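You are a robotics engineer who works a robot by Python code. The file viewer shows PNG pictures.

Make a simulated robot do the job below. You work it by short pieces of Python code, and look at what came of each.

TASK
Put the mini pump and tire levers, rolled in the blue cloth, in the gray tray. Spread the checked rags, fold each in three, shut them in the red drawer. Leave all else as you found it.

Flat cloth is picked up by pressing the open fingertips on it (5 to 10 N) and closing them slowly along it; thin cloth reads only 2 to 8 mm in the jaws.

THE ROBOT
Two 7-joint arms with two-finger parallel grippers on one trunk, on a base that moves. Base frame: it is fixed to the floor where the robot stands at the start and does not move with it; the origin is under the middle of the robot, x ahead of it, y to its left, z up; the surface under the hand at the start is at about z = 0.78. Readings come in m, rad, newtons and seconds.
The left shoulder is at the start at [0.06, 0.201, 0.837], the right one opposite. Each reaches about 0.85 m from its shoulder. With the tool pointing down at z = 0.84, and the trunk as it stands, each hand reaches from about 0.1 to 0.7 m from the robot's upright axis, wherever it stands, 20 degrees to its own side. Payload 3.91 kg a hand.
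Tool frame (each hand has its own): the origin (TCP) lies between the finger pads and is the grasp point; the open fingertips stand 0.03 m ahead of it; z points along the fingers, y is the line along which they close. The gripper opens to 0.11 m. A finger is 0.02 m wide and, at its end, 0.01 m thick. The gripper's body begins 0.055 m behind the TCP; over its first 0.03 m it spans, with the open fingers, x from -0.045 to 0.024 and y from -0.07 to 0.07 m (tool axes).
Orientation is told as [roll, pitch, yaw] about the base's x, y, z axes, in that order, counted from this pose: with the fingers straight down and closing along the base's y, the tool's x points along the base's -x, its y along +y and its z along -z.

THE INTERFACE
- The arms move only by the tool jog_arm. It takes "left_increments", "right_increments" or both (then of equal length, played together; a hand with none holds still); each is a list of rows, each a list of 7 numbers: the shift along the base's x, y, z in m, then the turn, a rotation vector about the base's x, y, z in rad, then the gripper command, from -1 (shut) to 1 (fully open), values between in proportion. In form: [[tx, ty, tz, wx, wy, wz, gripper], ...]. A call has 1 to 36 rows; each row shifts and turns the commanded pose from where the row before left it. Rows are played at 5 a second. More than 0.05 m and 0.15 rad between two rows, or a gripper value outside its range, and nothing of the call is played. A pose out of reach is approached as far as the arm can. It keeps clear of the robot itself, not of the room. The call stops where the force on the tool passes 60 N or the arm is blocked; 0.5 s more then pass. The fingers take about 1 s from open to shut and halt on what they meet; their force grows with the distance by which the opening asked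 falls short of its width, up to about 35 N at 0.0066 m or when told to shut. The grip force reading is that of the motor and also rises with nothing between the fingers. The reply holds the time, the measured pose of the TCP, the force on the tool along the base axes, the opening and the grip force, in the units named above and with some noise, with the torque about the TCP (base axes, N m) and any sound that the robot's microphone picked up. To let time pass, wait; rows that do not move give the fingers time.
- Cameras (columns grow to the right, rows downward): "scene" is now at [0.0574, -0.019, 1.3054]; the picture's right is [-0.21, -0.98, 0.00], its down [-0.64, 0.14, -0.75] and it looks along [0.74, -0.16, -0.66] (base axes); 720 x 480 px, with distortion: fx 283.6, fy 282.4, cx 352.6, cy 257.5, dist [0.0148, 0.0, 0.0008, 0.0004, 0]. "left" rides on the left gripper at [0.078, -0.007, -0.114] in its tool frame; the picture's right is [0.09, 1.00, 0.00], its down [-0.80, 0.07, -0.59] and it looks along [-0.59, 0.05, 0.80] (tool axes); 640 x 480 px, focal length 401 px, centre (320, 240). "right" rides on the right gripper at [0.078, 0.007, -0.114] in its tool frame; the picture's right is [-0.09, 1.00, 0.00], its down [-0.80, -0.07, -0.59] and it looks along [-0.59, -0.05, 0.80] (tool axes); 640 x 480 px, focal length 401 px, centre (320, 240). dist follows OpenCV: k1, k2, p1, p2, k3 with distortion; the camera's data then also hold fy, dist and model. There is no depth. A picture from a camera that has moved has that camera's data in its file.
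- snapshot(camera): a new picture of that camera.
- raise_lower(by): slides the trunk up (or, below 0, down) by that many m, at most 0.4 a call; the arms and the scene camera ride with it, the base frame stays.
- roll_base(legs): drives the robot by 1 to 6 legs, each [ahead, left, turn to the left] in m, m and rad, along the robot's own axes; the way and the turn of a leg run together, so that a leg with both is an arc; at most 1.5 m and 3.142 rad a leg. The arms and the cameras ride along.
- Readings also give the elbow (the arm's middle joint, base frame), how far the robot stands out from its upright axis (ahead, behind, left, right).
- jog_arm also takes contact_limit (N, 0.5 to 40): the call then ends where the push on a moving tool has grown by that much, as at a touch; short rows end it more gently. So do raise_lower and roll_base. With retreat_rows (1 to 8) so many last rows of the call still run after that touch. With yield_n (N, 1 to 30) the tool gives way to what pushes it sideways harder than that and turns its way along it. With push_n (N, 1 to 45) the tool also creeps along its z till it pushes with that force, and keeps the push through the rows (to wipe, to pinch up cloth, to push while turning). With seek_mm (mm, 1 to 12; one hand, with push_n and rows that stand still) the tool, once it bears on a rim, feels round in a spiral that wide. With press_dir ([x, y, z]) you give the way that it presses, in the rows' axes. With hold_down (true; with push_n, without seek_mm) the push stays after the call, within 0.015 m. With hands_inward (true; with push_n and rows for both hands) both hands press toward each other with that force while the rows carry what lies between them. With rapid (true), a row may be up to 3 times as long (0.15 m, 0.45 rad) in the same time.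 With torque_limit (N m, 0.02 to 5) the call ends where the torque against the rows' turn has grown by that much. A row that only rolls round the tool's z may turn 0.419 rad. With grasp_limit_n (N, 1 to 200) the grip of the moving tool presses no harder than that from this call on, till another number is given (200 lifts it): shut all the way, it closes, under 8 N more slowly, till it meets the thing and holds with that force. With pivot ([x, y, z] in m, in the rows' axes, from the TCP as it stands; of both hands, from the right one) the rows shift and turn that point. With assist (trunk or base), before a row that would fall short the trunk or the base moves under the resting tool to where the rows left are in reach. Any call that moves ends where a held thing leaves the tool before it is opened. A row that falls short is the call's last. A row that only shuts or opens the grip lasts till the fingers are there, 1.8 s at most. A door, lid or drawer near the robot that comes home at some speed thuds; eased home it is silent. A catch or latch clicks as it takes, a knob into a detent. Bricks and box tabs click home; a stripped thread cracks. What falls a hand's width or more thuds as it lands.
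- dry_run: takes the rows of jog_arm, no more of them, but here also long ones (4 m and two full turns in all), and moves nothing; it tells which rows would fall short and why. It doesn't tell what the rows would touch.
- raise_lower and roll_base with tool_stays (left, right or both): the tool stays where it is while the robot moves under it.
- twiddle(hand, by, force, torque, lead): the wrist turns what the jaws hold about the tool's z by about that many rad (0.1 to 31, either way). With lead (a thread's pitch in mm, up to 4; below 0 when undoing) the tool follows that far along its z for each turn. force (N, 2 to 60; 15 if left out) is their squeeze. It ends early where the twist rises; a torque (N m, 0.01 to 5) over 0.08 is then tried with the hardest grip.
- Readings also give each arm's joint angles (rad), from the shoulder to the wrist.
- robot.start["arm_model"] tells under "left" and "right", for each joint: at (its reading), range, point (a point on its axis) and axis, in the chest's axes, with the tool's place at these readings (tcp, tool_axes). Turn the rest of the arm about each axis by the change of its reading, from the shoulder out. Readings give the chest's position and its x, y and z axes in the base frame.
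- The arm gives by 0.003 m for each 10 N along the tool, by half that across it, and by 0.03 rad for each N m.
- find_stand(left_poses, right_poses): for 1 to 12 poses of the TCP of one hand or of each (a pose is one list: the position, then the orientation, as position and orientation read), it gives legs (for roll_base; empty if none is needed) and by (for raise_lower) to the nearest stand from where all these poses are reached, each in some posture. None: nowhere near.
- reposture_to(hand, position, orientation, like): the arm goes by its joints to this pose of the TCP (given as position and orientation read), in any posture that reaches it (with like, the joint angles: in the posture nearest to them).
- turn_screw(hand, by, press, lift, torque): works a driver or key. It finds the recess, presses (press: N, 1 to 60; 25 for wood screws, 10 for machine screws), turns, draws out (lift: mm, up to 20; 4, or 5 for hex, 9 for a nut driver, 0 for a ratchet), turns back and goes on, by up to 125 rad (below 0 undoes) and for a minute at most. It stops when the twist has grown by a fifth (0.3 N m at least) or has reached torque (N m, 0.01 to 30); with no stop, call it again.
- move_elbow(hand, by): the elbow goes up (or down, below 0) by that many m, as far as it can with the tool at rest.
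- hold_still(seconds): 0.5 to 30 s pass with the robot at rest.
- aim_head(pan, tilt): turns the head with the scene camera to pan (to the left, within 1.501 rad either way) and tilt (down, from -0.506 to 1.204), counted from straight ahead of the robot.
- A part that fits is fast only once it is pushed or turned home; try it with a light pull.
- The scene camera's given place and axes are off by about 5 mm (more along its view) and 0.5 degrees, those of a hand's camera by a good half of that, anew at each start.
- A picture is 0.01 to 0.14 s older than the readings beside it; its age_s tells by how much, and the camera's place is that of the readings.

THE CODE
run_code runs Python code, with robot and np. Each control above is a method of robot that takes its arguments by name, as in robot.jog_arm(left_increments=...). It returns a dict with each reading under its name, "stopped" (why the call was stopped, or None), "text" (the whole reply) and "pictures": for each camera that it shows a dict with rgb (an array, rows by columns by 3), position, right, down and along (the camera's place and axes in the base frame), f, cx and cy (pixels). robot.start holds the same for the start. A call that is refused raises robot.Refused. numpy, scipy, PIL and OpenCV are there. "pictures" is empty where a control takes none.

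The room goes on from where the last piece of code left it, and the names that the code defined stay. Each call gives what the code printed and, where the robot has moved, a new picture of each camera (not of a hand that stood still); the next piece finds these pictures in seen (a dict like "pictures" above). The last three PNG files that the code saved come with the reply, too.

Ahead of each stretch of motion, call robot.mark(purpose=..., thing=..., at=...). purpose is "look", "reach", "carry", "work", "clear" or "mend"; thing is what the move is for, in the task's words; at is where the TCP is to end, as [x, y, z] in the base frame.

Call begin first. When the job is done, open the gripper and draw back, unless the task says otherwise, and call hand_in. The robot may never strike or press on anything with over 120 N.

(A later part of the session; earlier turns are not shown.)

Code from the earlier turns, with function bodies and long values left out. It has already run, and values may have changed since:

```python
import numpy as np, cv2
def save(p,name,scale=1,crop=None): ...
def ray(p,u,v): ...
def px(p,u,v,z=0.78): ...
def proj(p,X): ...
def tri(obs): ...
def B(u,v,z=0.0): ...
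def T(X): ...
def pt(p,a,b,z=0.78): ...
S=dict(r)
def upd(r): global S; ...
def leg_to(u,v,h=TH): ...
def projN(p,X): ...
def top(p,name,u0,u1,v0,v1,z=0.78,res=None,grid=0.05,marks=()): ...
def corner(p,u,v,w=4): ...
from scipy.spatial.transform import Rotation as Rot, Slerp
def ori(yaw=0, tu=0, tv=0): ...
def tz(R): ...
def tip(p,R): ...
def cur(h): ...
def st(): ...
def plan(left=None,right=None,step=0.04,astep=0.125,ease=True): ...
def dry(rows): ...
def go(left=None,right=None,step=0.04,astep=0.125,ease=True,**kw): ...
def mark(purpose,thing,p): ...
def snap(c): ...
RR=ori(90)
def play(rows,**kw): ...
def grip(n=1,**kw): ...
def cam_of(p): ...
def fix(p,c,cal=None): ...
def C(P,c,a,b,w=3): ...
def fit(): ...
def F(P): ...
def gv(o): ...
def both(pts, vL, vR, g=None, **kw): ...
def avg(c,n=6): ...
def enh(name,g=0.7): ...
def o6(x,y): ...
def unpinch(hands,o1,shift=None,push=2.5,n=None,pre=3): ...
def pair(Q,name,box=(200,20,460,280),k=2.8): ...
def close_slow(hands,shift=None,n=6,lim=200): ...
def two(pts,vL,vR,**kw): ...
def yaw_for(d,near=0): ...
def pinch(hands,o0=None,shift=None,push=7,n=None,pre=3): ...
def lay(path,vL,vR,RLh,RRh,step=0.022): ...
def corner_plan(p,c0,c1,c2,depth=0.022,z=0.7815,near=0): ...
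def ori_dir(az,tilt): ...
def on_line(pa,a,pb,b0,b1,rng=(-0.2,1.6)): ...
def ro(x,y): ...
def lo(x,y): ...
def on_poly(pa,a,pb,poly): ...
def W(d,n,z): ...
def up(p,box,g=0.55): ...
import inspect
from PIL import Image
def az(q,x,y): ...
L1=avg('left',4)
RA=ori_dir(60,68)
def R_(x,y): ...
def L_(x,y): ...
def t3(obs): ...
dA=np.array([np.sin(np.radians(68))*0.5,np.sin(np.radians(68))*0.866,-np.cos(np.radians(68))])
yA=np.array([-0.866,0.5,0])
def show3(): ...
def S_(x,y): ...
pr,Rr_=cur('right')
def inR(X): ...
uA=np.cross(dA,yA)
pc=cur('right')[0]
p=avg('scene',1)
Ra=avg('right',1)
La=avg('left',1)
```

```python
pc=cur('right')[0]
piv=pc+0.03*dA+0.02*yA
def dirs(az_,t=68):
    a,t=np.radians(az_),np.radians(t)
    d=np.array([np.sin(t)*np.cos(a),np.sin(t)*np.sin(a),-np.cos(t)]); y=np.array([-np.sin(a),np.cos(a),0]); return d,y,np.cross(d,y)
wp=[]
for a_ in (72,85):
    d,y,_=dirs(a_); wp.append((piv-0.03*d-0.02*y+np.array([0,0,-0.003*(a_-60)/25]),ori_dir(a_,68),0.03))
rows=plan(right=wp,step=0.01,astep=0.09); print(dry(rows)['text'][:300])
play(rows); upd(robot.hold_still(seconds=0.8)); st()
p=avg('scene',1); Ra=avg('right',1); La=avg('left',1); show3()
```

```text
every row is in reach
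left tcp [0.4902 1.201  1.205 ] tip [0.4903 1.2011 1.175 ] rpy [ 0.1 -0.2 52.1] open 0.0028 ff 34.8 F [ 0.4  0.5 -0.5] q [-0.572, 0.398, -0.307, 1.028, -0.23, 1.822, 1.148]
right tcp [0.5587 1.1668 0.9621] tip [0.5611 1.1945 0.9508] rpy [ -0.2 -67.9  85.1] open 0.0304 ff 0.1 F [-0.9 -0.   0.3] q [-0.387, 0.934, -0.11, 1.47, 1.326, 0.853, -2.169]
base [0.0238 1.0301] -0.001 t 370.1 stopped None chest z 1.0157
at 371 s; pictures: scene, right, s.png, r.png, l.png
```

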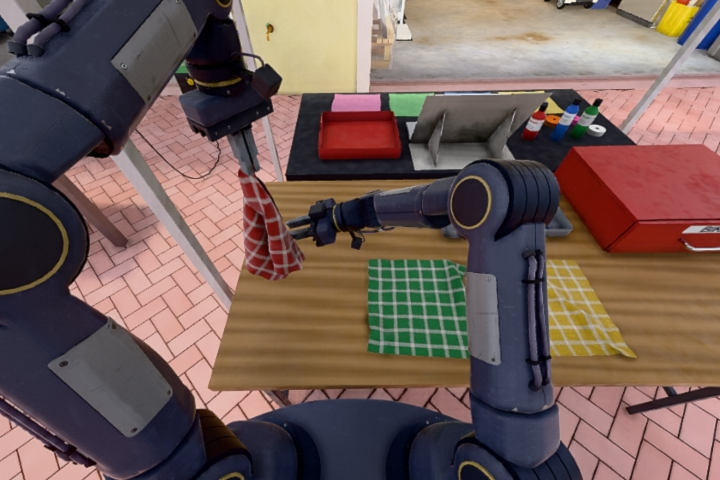

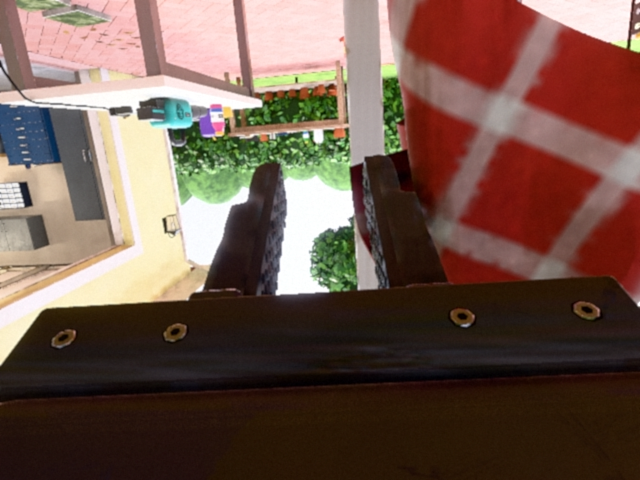

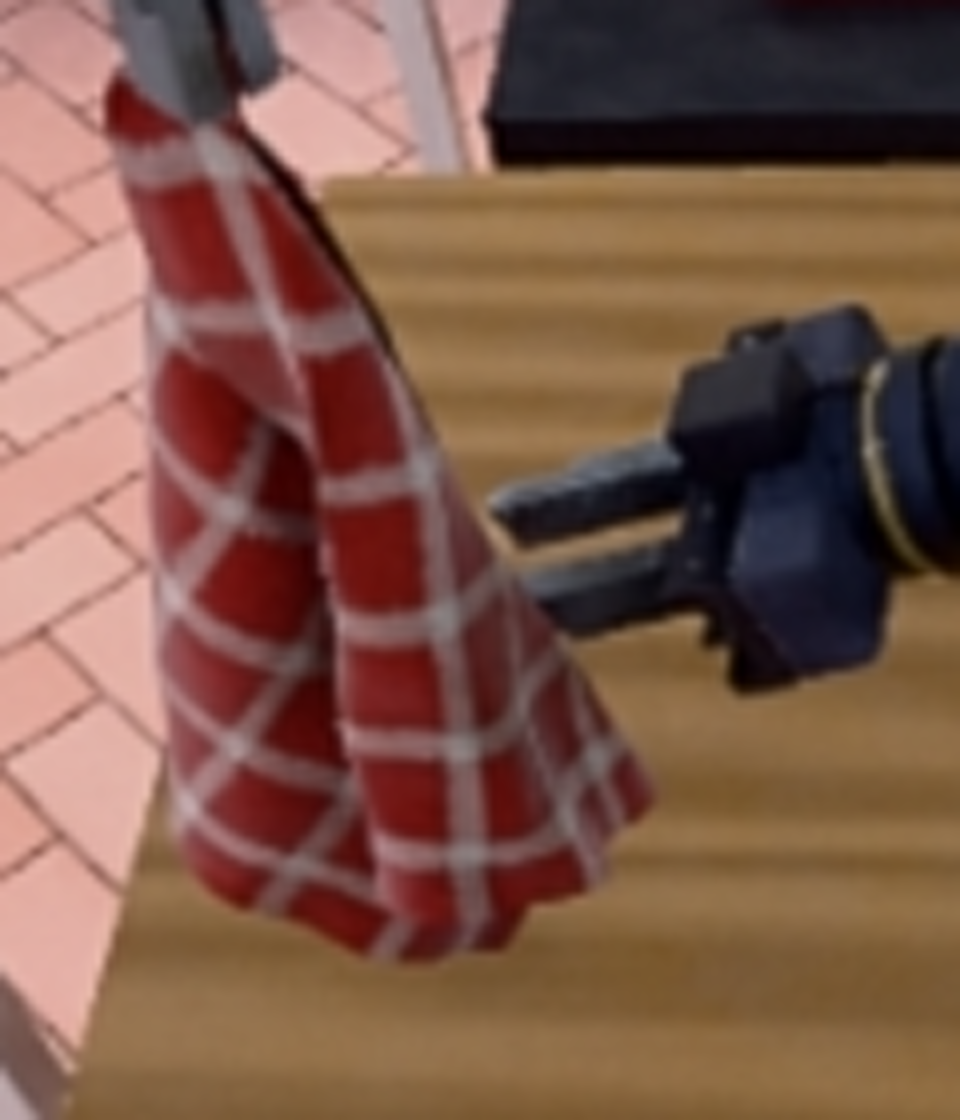

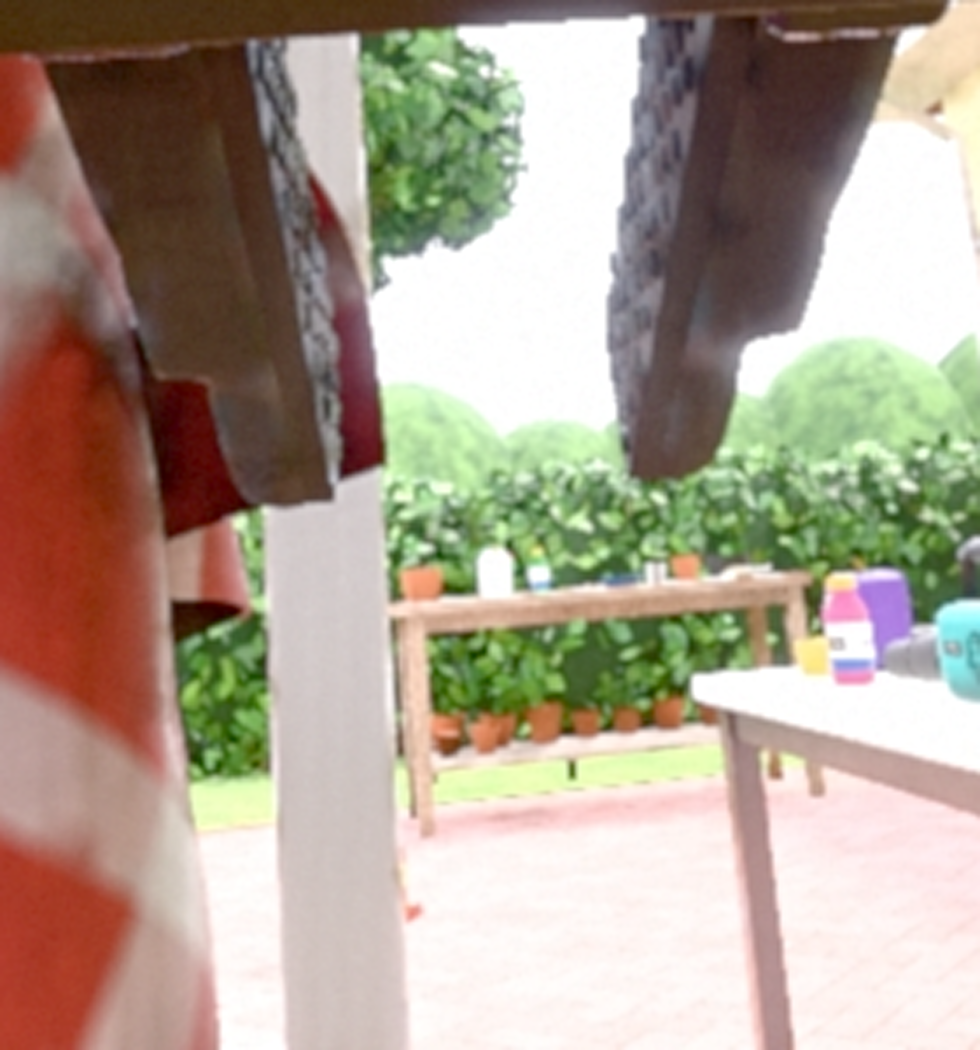

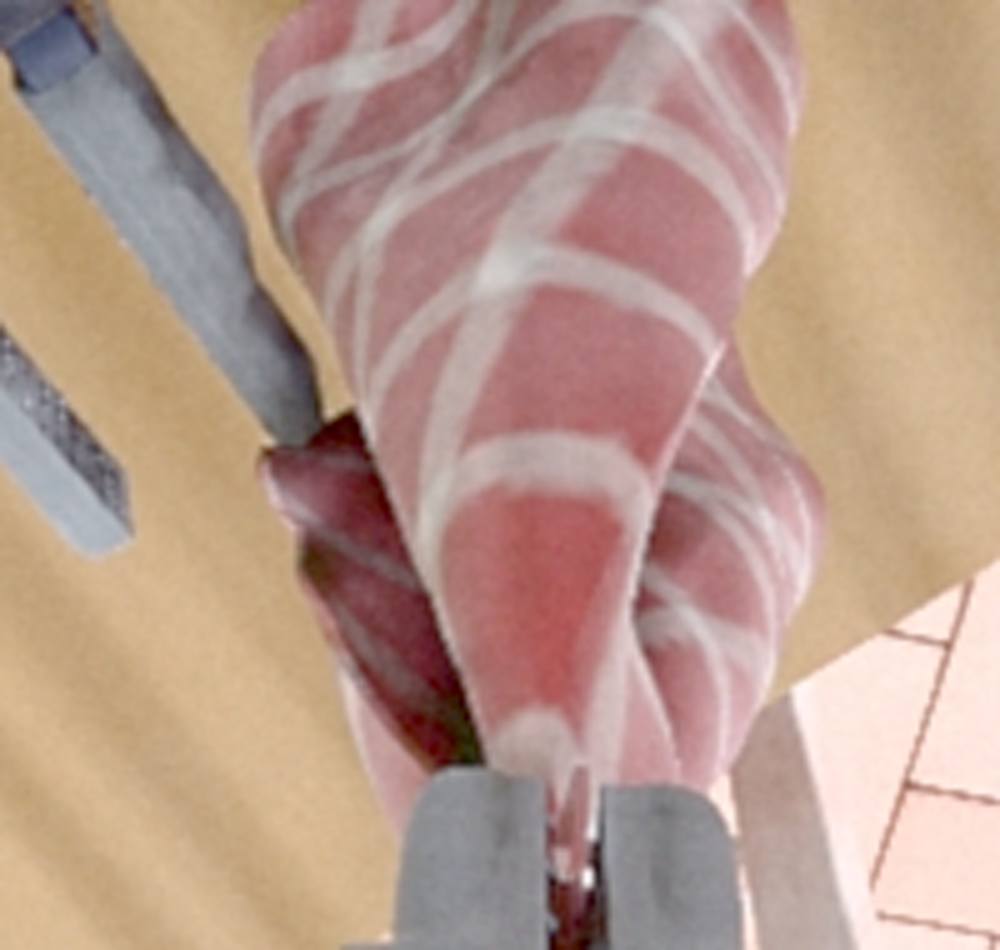

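```python
d72,y72,u72=dirs(72); R72=ori_dir(72,68)
def tcp_for(P): return np.array(P)-0.03*d72-0.015*y72
P0_=np.array([0.5265,1.172,0.960])
go(right=[(tcp_for(P0_),R72,0.03)],step=0.008,astep=0.09); upd(robot.hold_still(seconds=1.2)); st()
p=avg('scene',1); Ra=avg('right',1); La=avg('left',1); show3()
```

```text
left tcp [0.4902 1.2009 1.205 ] tip [0.4902 1.201  1.175 ] rpy [ 0.1 -0.3 52.1] open 0.0028 ff 35.2 F [ 0.3  0.6 -0.4] q [-0.572, 0.4, -0.307, 1.028, -0.23, 1.822, 1.148]
right tcp [0.5321 1.1409 0.9709] tip [0.5408 1.1673 0.9596] rpy [ -0.1 -67.8  72. ] open 0.0304 ff 0.1 F [-0.4  0.2  0.4] q [-0.368, 0.771, -0.042, 1.768, 1.653, 0.627, -2.431]
base [0.0238 1.0301] -0.001 t 374.8 stopped None chest z 1.0157
at 375 s; pictures: scene, right, s.png, r.png, l.png
```

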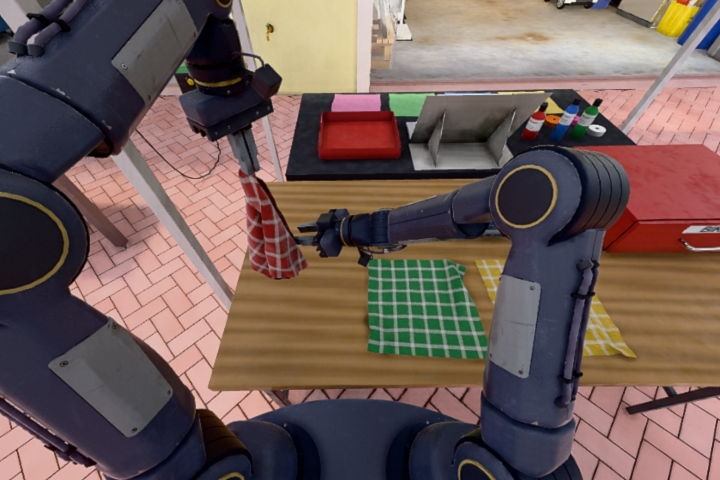

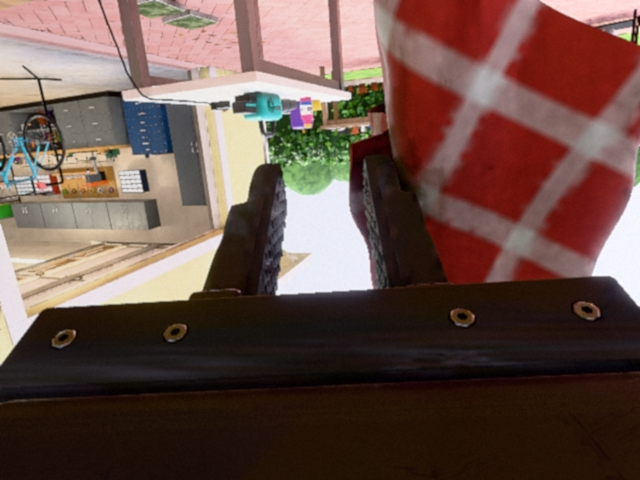

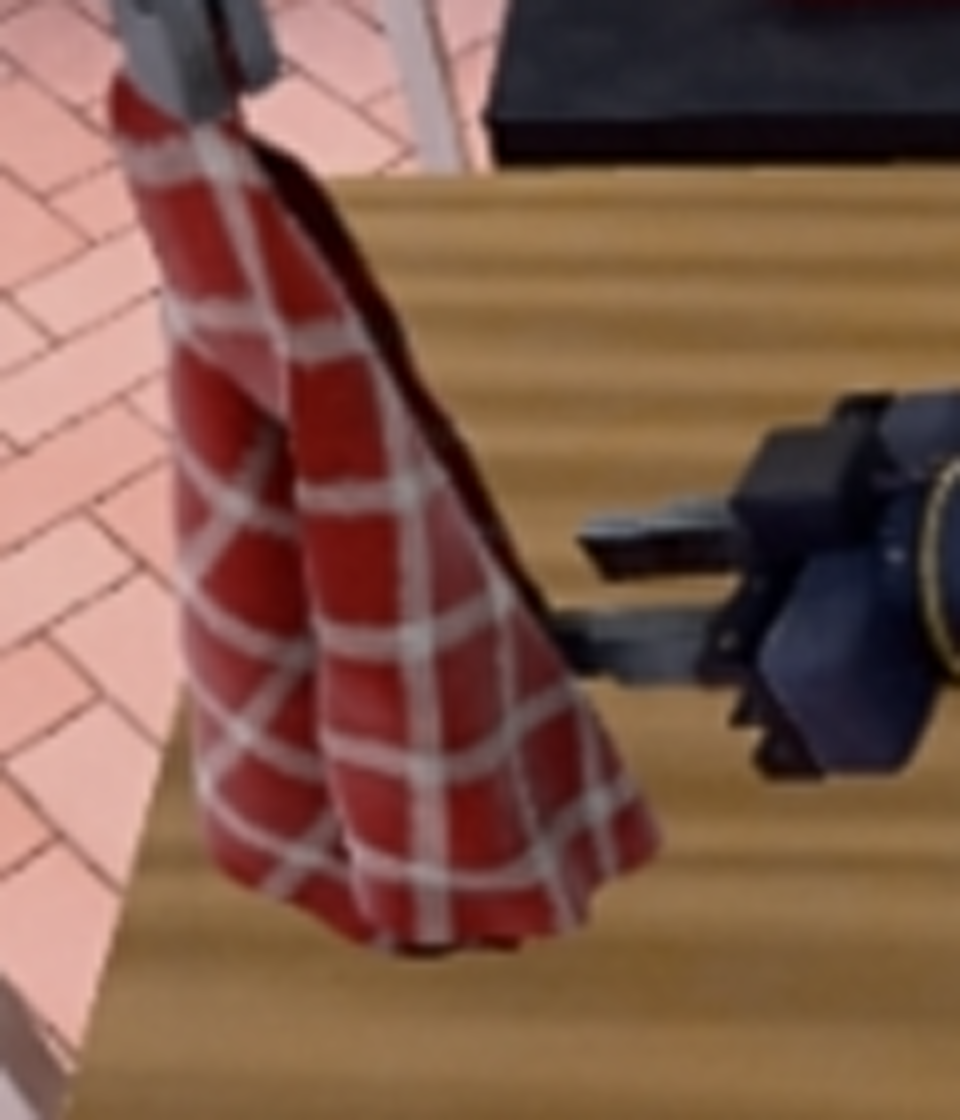

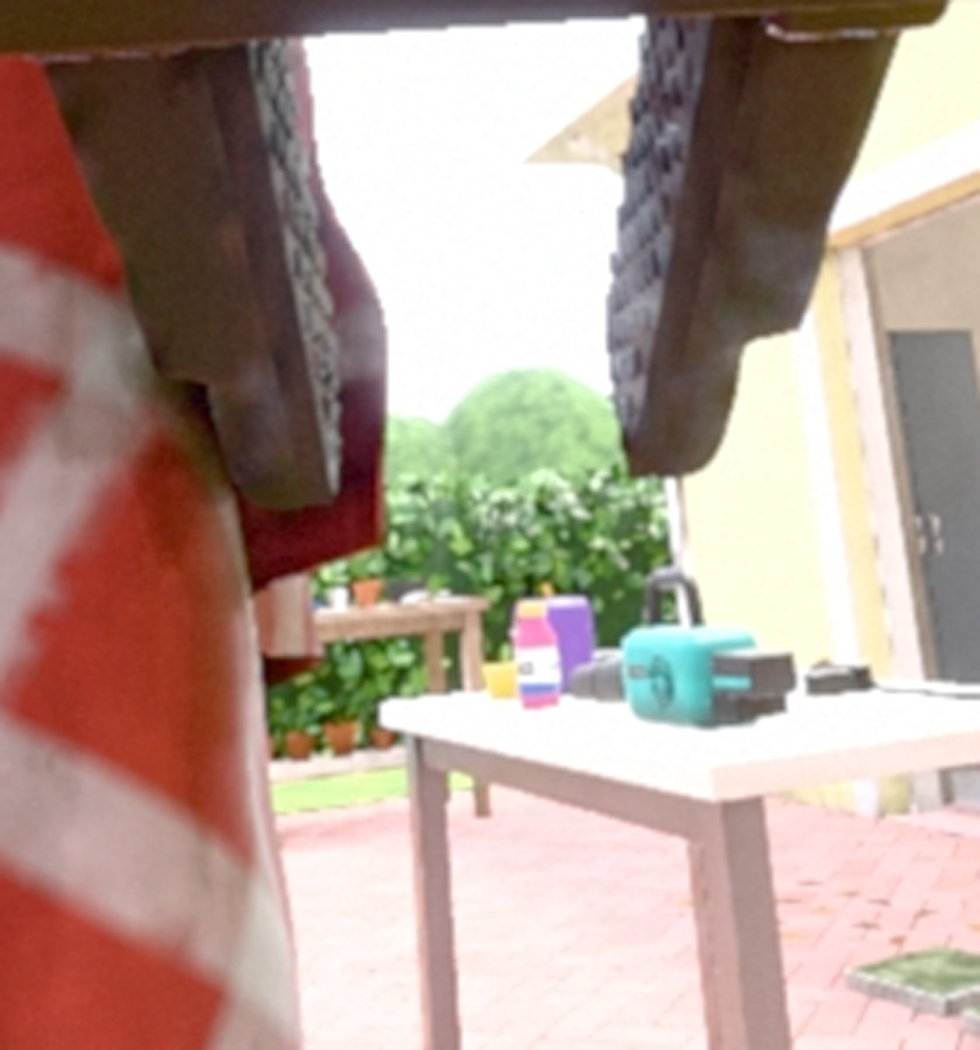

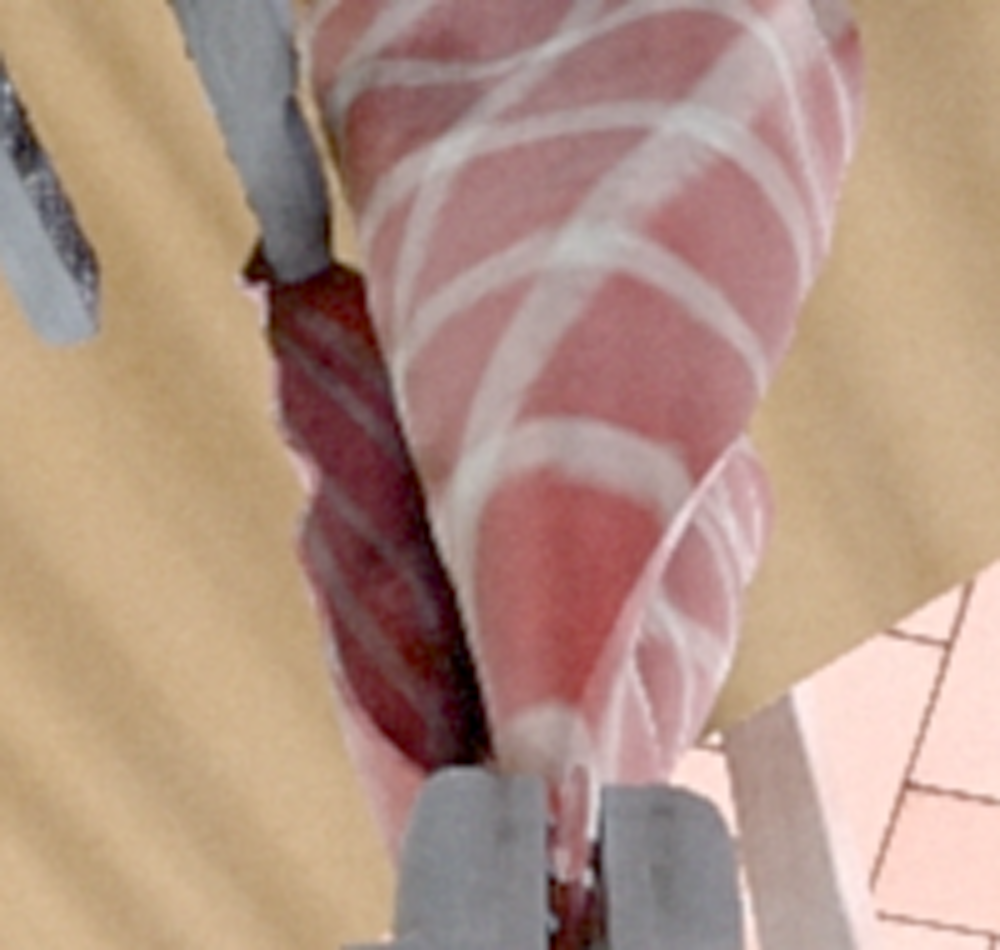

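```python
def pose_for(P,a_):
    d,y,_=dirs(a_); return (np.array(P)-0.03*d-0.015*y,ori_dir(a_,68),0.03)
d1,y1,u1=dirs(112)
P1_=P0_-0.003*d1+0.001*y1
wp=[pose_for(P0_-0.001*d1,85),pose_for(P1_,99),pose_for(P1_,112),pose_for(P1_+0.03*d1,112)]
rows=plan(right=wp,step=[0.02,0.02,0.02,0.012],astep=0.11); print(dry(rows)['text'][:300])
play(rows); upd(robot.hold_still(seconds=0.5)); st()
p=avg('scene',1); Ra=avg('right',1); La=avg('left',1); show3()
```

```text
every row is in reach
left tcp [0.4902 1.2011 1.205 ] tip [0.4902 1.2012 1.175 ] rpy [ 0.1 -0.2 52.1] open 0.0028 ff 35.1 F [ 0.5  0.5 -0.5] q [-0.572, 0.398, -0.307, 1.03, -0.23, 1.822, 1.148]
right tcp [0.5409 1.1749 0.9613] tip [0.5304 1.2006 0.9501] rpy [  0.5 -68.  111.7] open 0.0304 ff 0.1 F [-0.4  0.2  0.4] q [-0.351, 1.119, -0.082, 1.089, 0.969, 1.321, -2.021]
base [0.0238 1.0301] -0.001 t 377.9 stopped None chest z 1.0157
at 378 s; pictures: scene, right, s.png, r.png, l.png
```

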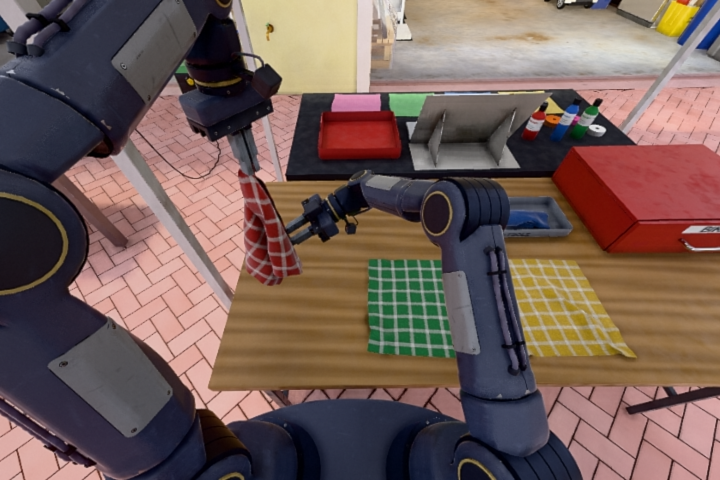

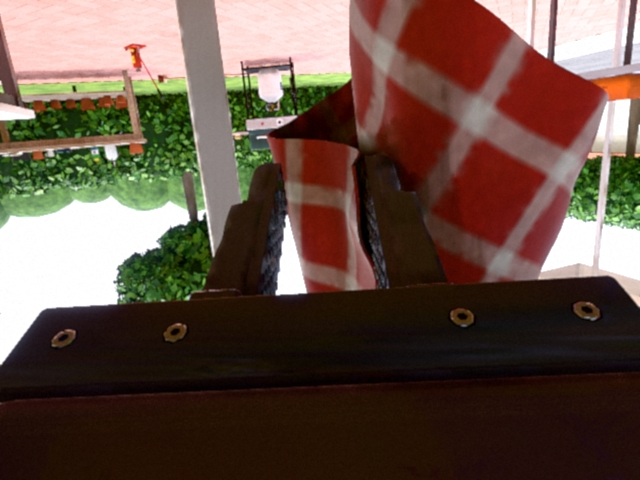

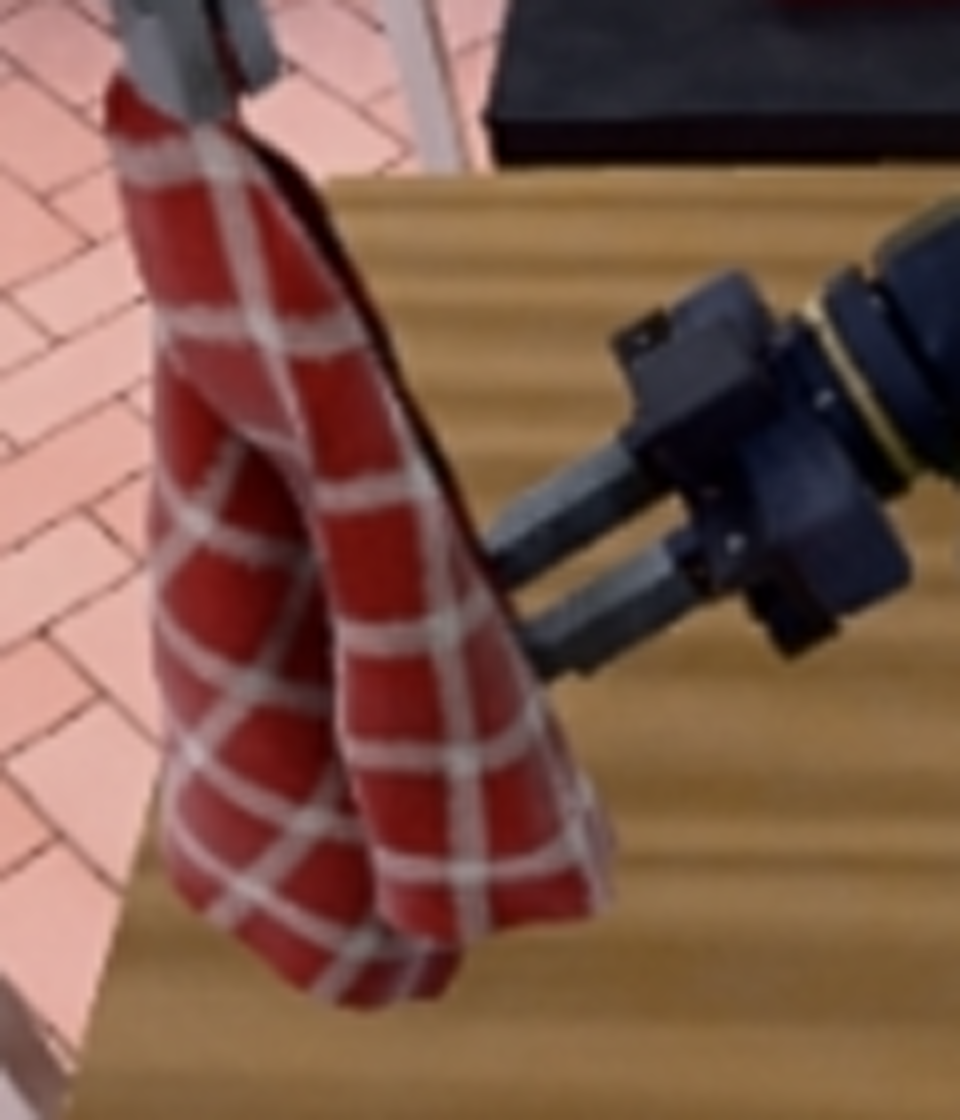

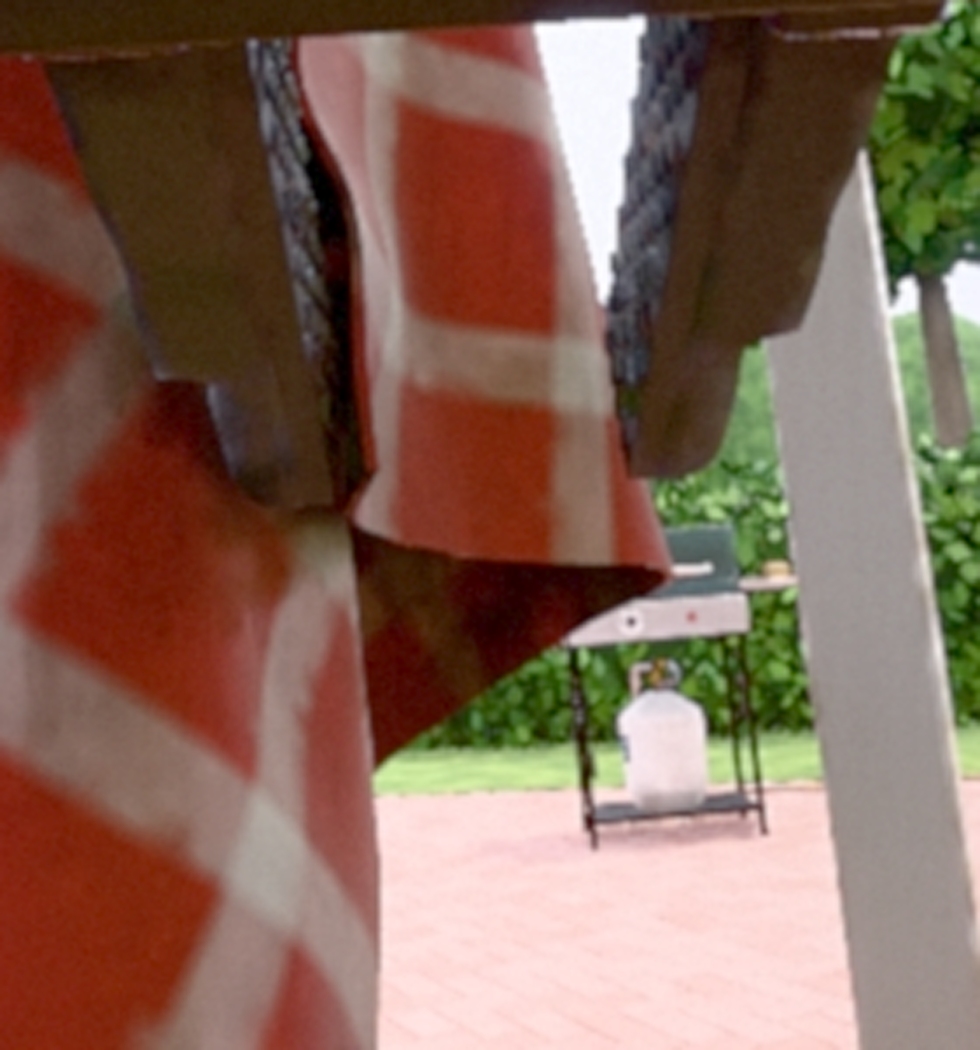

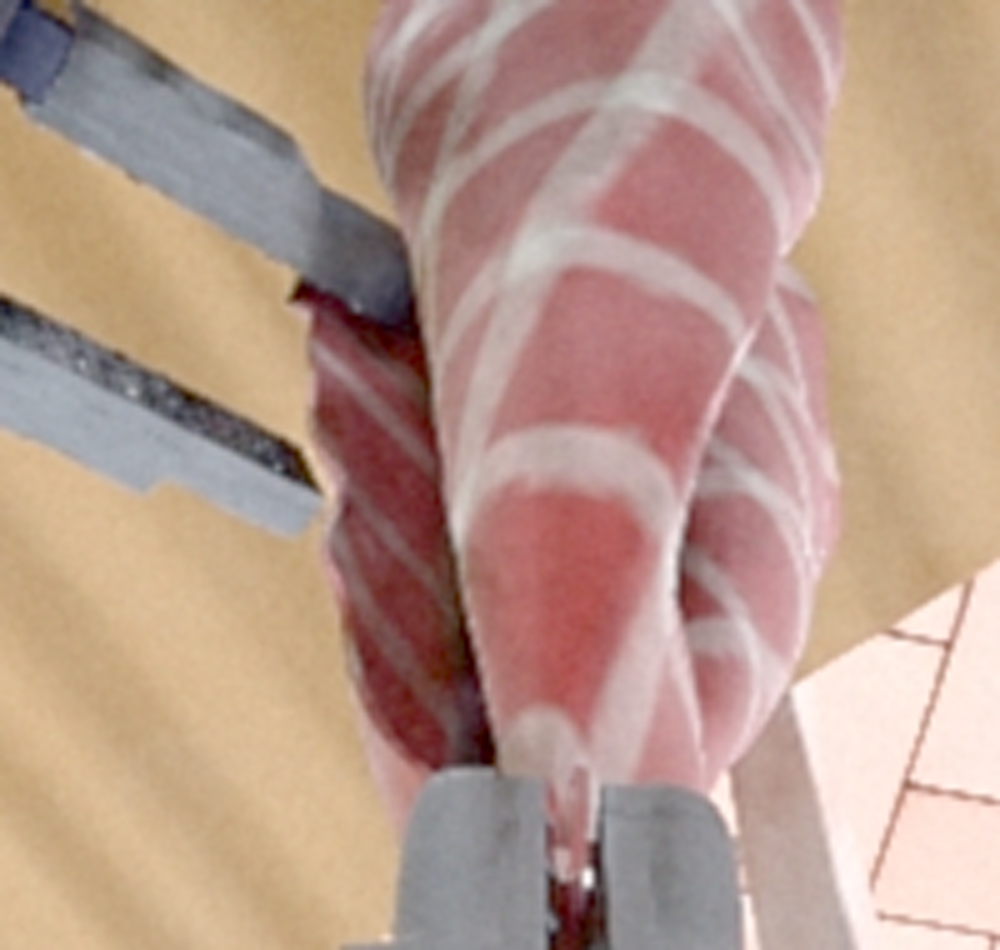

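```python
mark('work','red checked rag',tuple(cur('right')[0]))
close_slow(['right'],shift={'right':tuple(0.011*y1+0.005*d1)},n=5); st()
p=avg('scene',1); Ra=avg('right',1); La=avg('left',1); show3()
```

```text
left tcp [0.4902 1.2011 1.205 ] tip [0.4902 1.2012 1.175 ] rpy [ 0.1 -0.2 52.1] open 0.0028 ff 35.2 F [ 0.3  0.6 -0.3] q [-0.572, 0.396, -0.309, 1.035, -0.23, 1.819, 1.148]
right tcp [0.5288 1.1754 0.9593] tip [0.5184 1.2012 0.9481] rpy [ -0.5 -68.1 112.6] open 0.0018 ff 34.9 F [-0.4  0.1  0.3] q [-0.367, 1.094, -0.098, 1.157, 0.995, 1.297, -2.066]
base [0.0238 1.0301] -0.001 t 380.0 stopped None chest z 1.0169
at 381 s; pictures: scene, right, s.png, r.png, l.png
```

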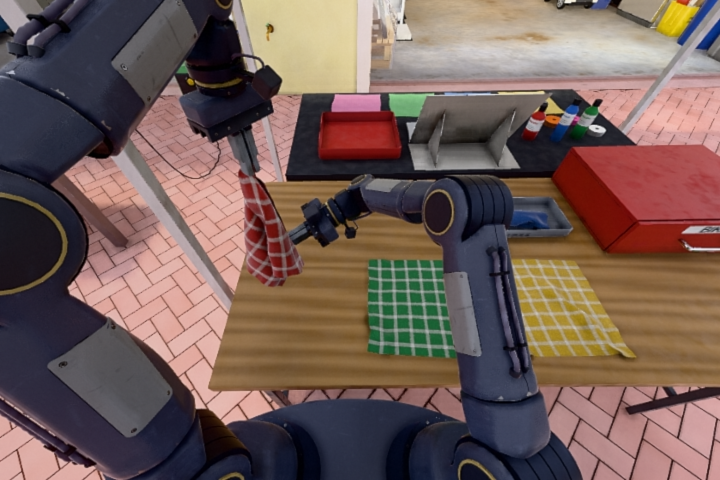

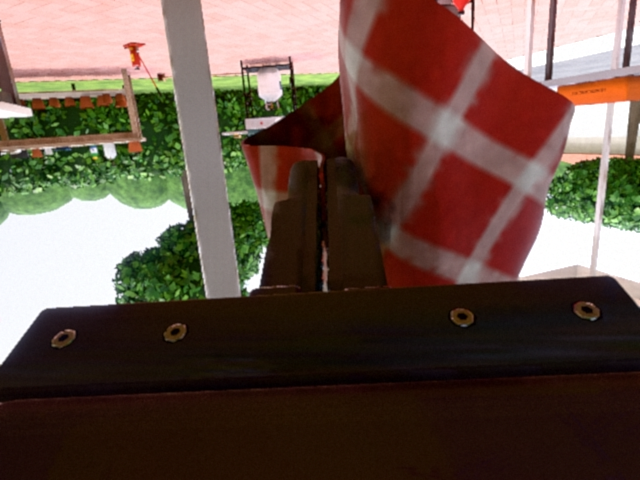

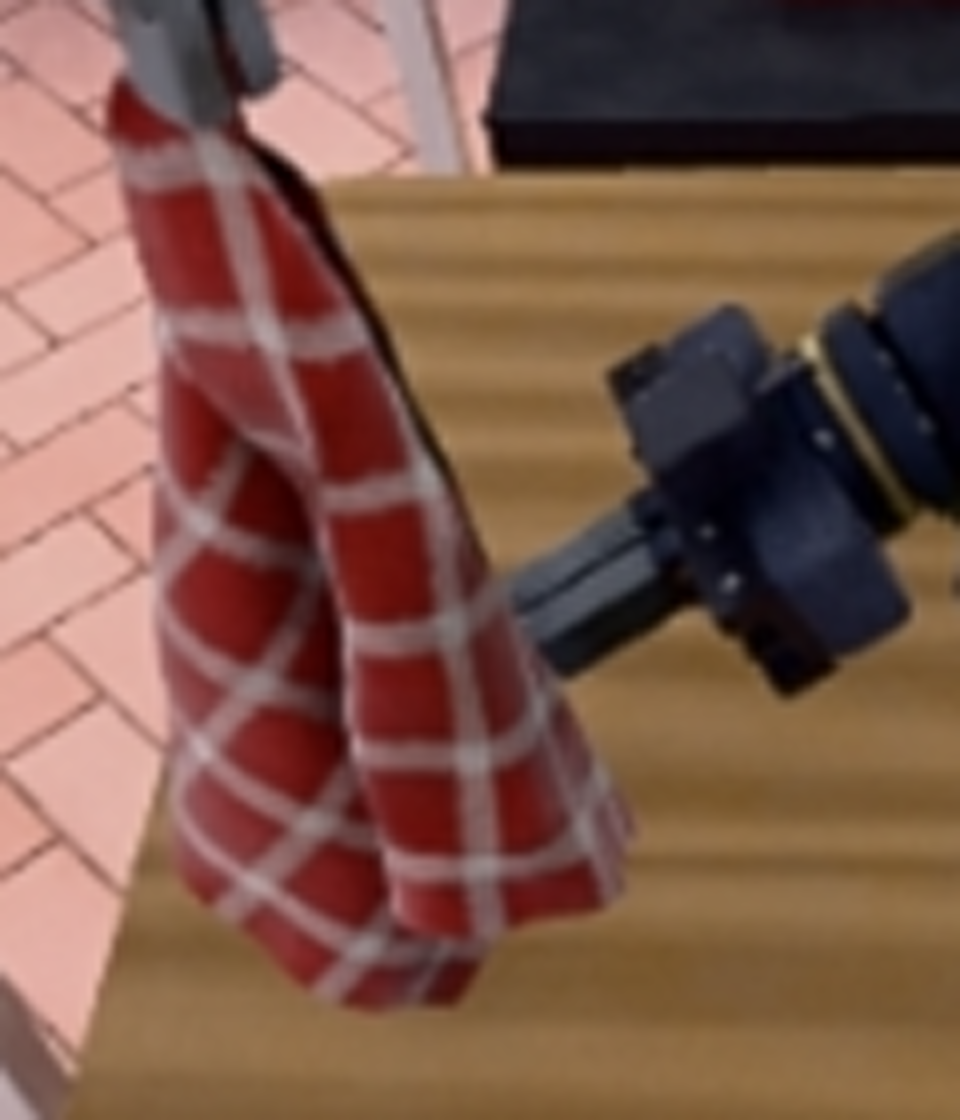

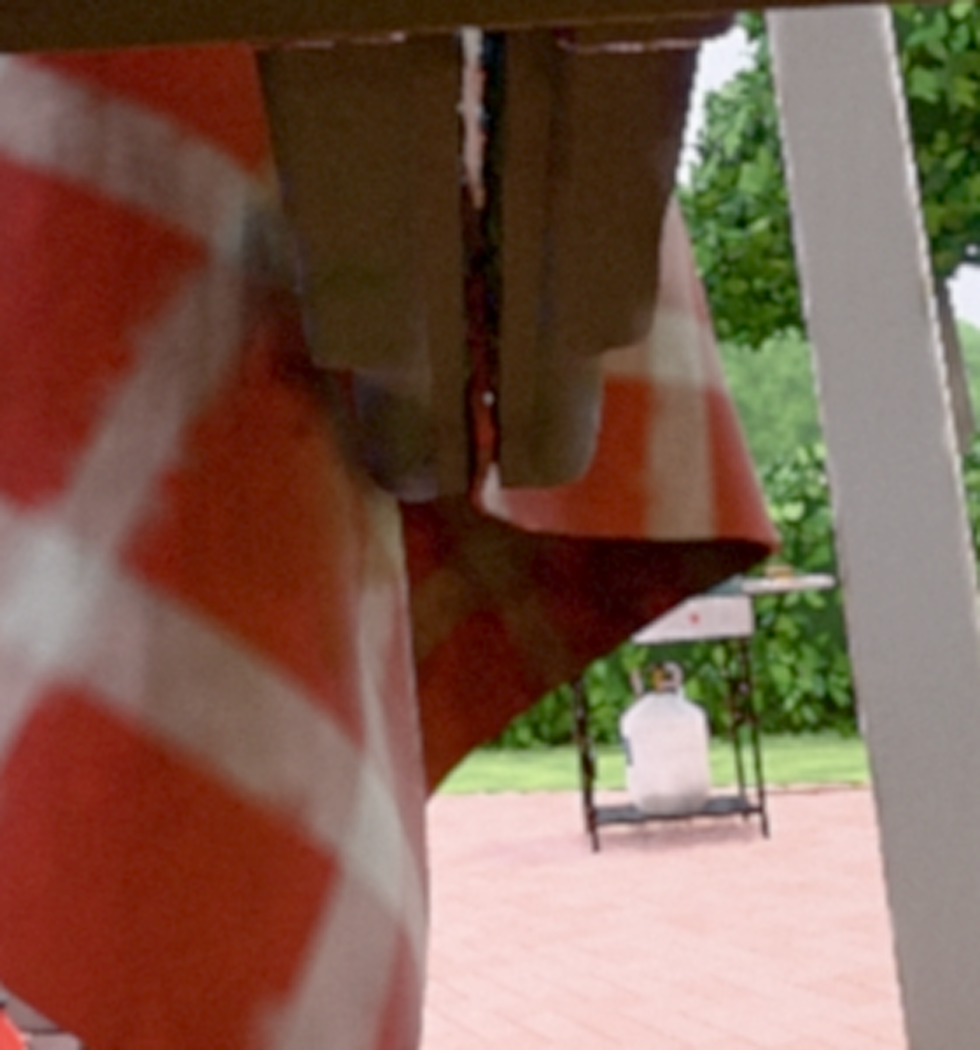

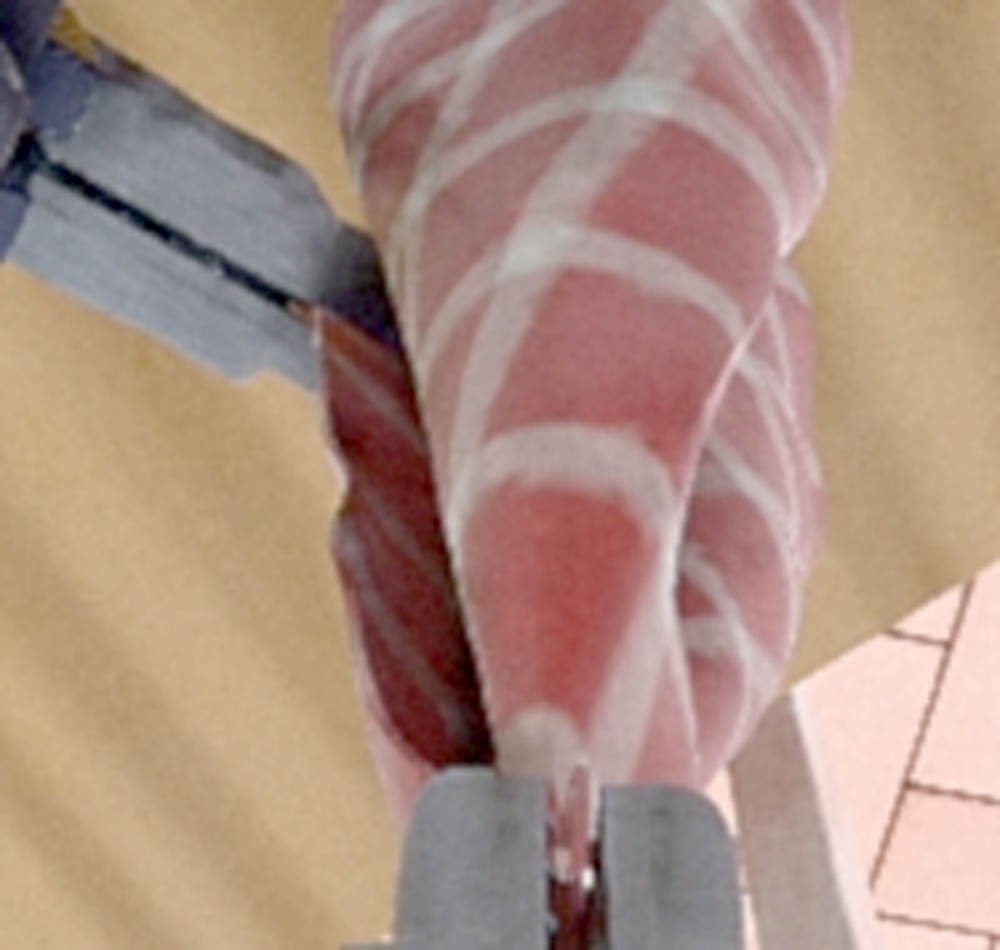

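```python
def line2(q,x,y):
    d=np.array(ray(q,x,y)); c=T(q['position']); d=T(np.array(q['position'])+d)-c; return c[:2],d[:2]/np.linalg.norm(d[:2])
Ls={'Ra_l':line2(Ra,184,150),'Ra_r':line2(Ra,221,150),'L1_a':line2(L1,600,222),'L1_b':line2(L1,600,292),'p_r':line2(p,150,165),'p_l':line2(p,126,175)}
im=Image.new('RGB',(800,800),'white'); from PIL import ImageDraw; D=ImageDraw.Draw(im)
def m(u,v): return ((1.53-v)*4000,(0.62-u)*4000)
for g in np.arange(0.42,0.63,0.02): D.line([m(g,1.33),m(g,1.53)],fill=(220,220,220)); D.text(m(g,1.53),'%.2f'%g,fill='black')
for g in np.arange(1.34,1.53,0.02): D.line([m(0.42,g),m(0.62,g)],fill=(220,220,220)); D.text(m(0.62,g),'%.2f'%g,fill='black')
for (k,(c_,d_)),col in zip(Ls.items(),['red','red','blue','blue','green','green']):
    D.line([m(*c_),m(*(c_+d_))],fill=col,width=2)
im.save('m.png')
save(p,'s.png',4,crop=(60,100,260,320))
```

```text
at 381 s; pictures: m.png, s.png
```

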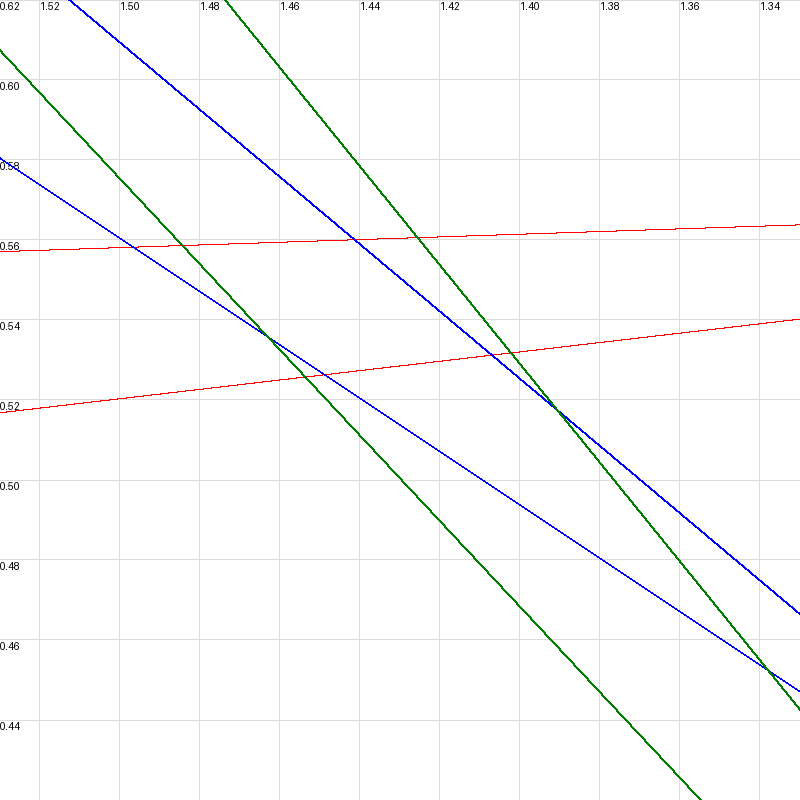

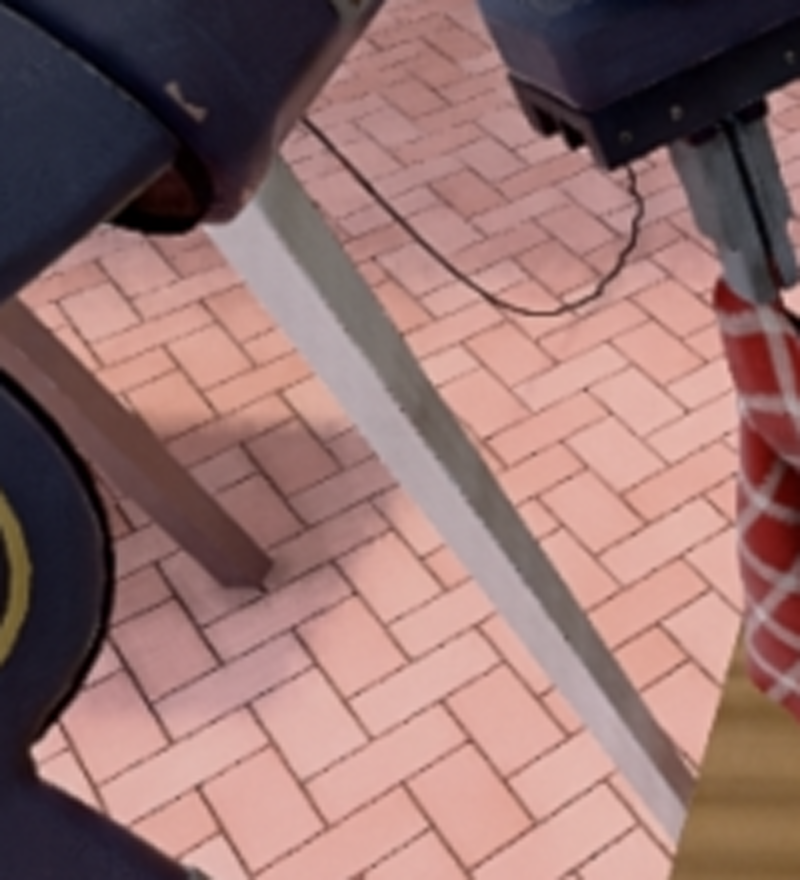

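```python
from scipy.spatial.transform import Slerp
pl0,Rl0=cur('left'); pr0,Rr0=cur('right')
SL=Slerp([0,1],Rot.concatenate([Rr0,RR]))
wl=[];wr=[]
def tzT(R): return T(tz(R)) if np.allclose(T(np.zeros(3)),0) else T(tz(R))-T(np.zeros(3))
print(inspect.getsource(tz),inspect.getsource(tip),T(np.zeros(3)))
for s_ in (0.25,0.5,0.75,1.0):
    lt=np.array([0.49,1.201,1.175])*(1-s_)+np.array([0.52,1.275,1.095])*s_
    th=np.radians(4+86*s_); Rr_=SL(s_)
    g_=lt+(0.226+0.006*s_)*np.array([0.14*(1-s_),-np.sin(th),-np.cos(th)])/np.hypot(1,0.14*(1-s_))
    wl.append((lt+np.array([0,0,0.03]),ori(52-142*s_),0.0))
    wr.append((g_+(tip(g_,Rr_)-g_)*(0.022/0.03),Rr_,0.0))
    print(np.round(wl[-1][0],3),np.round(wr[-1][0],3))
rows=plan(wl,wr,step=0.025); print(len(rows['left']),dry(rows)['text'][:400])
```

```text
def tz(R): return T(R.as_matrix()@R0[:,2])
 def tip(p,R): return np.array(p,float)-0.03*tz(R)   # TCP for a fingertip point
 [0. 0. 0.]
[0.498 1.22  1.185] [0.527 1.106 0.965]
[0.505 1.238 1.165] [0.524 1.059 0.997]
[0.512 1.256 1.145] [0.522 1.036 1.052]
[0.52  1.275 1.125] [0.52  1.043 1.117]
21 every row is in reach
at 381 s; pictures: scene
```

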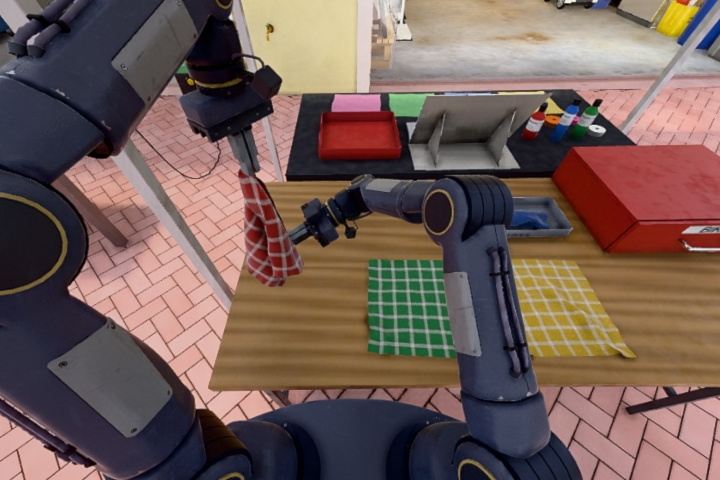

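```python
mark('work','red checked rag',(0.52,1.043,1.125))
wr[-1]=(np.array([0.52,1.043,1.125]),RR,0.0)
rows=plan(wl,wr,step=0.025)
play(rows,); st(); print(np.round(T(S['left_elbow']),3))
p=avg('scene',1); save(p,'s.png',4,crop=(170,100,450,340))
pair({'left':avg('left',1),'right':avg('right',1)},'h.png',box=(120,0,520,280),k=1.8)
```

```text
left tcp [0.5193 1.2748 1.1252] tip [0.5192 1.2745 1.0952] rpy [ -0.1  -0.6 -90.7] open 0.0028 ff 35.1 F [ 0.2 -4.4  0.4] q [-0.119, 0.384, 0.045, 1.192, -0.354, 1.62, -1.426]
right tcp [0.5198 1.0447 1.1258] tip [0.5199 1.0448 1.0958] rpy [-0.2 -0.2 90. ] open 0.0018 ff 34.8 F [-0.3  4.6 -0.3] q [-0.93, 0.803, -0.696, 0.946, 0.157, 1.653, -1.203]
base [0.0238 1.0301] -0.001 t 385.2 stopped None chest z 1.0164
[0.21  1.324 1.316]
at 386 s; pictures: scene, right, left, s.png, h.png
```

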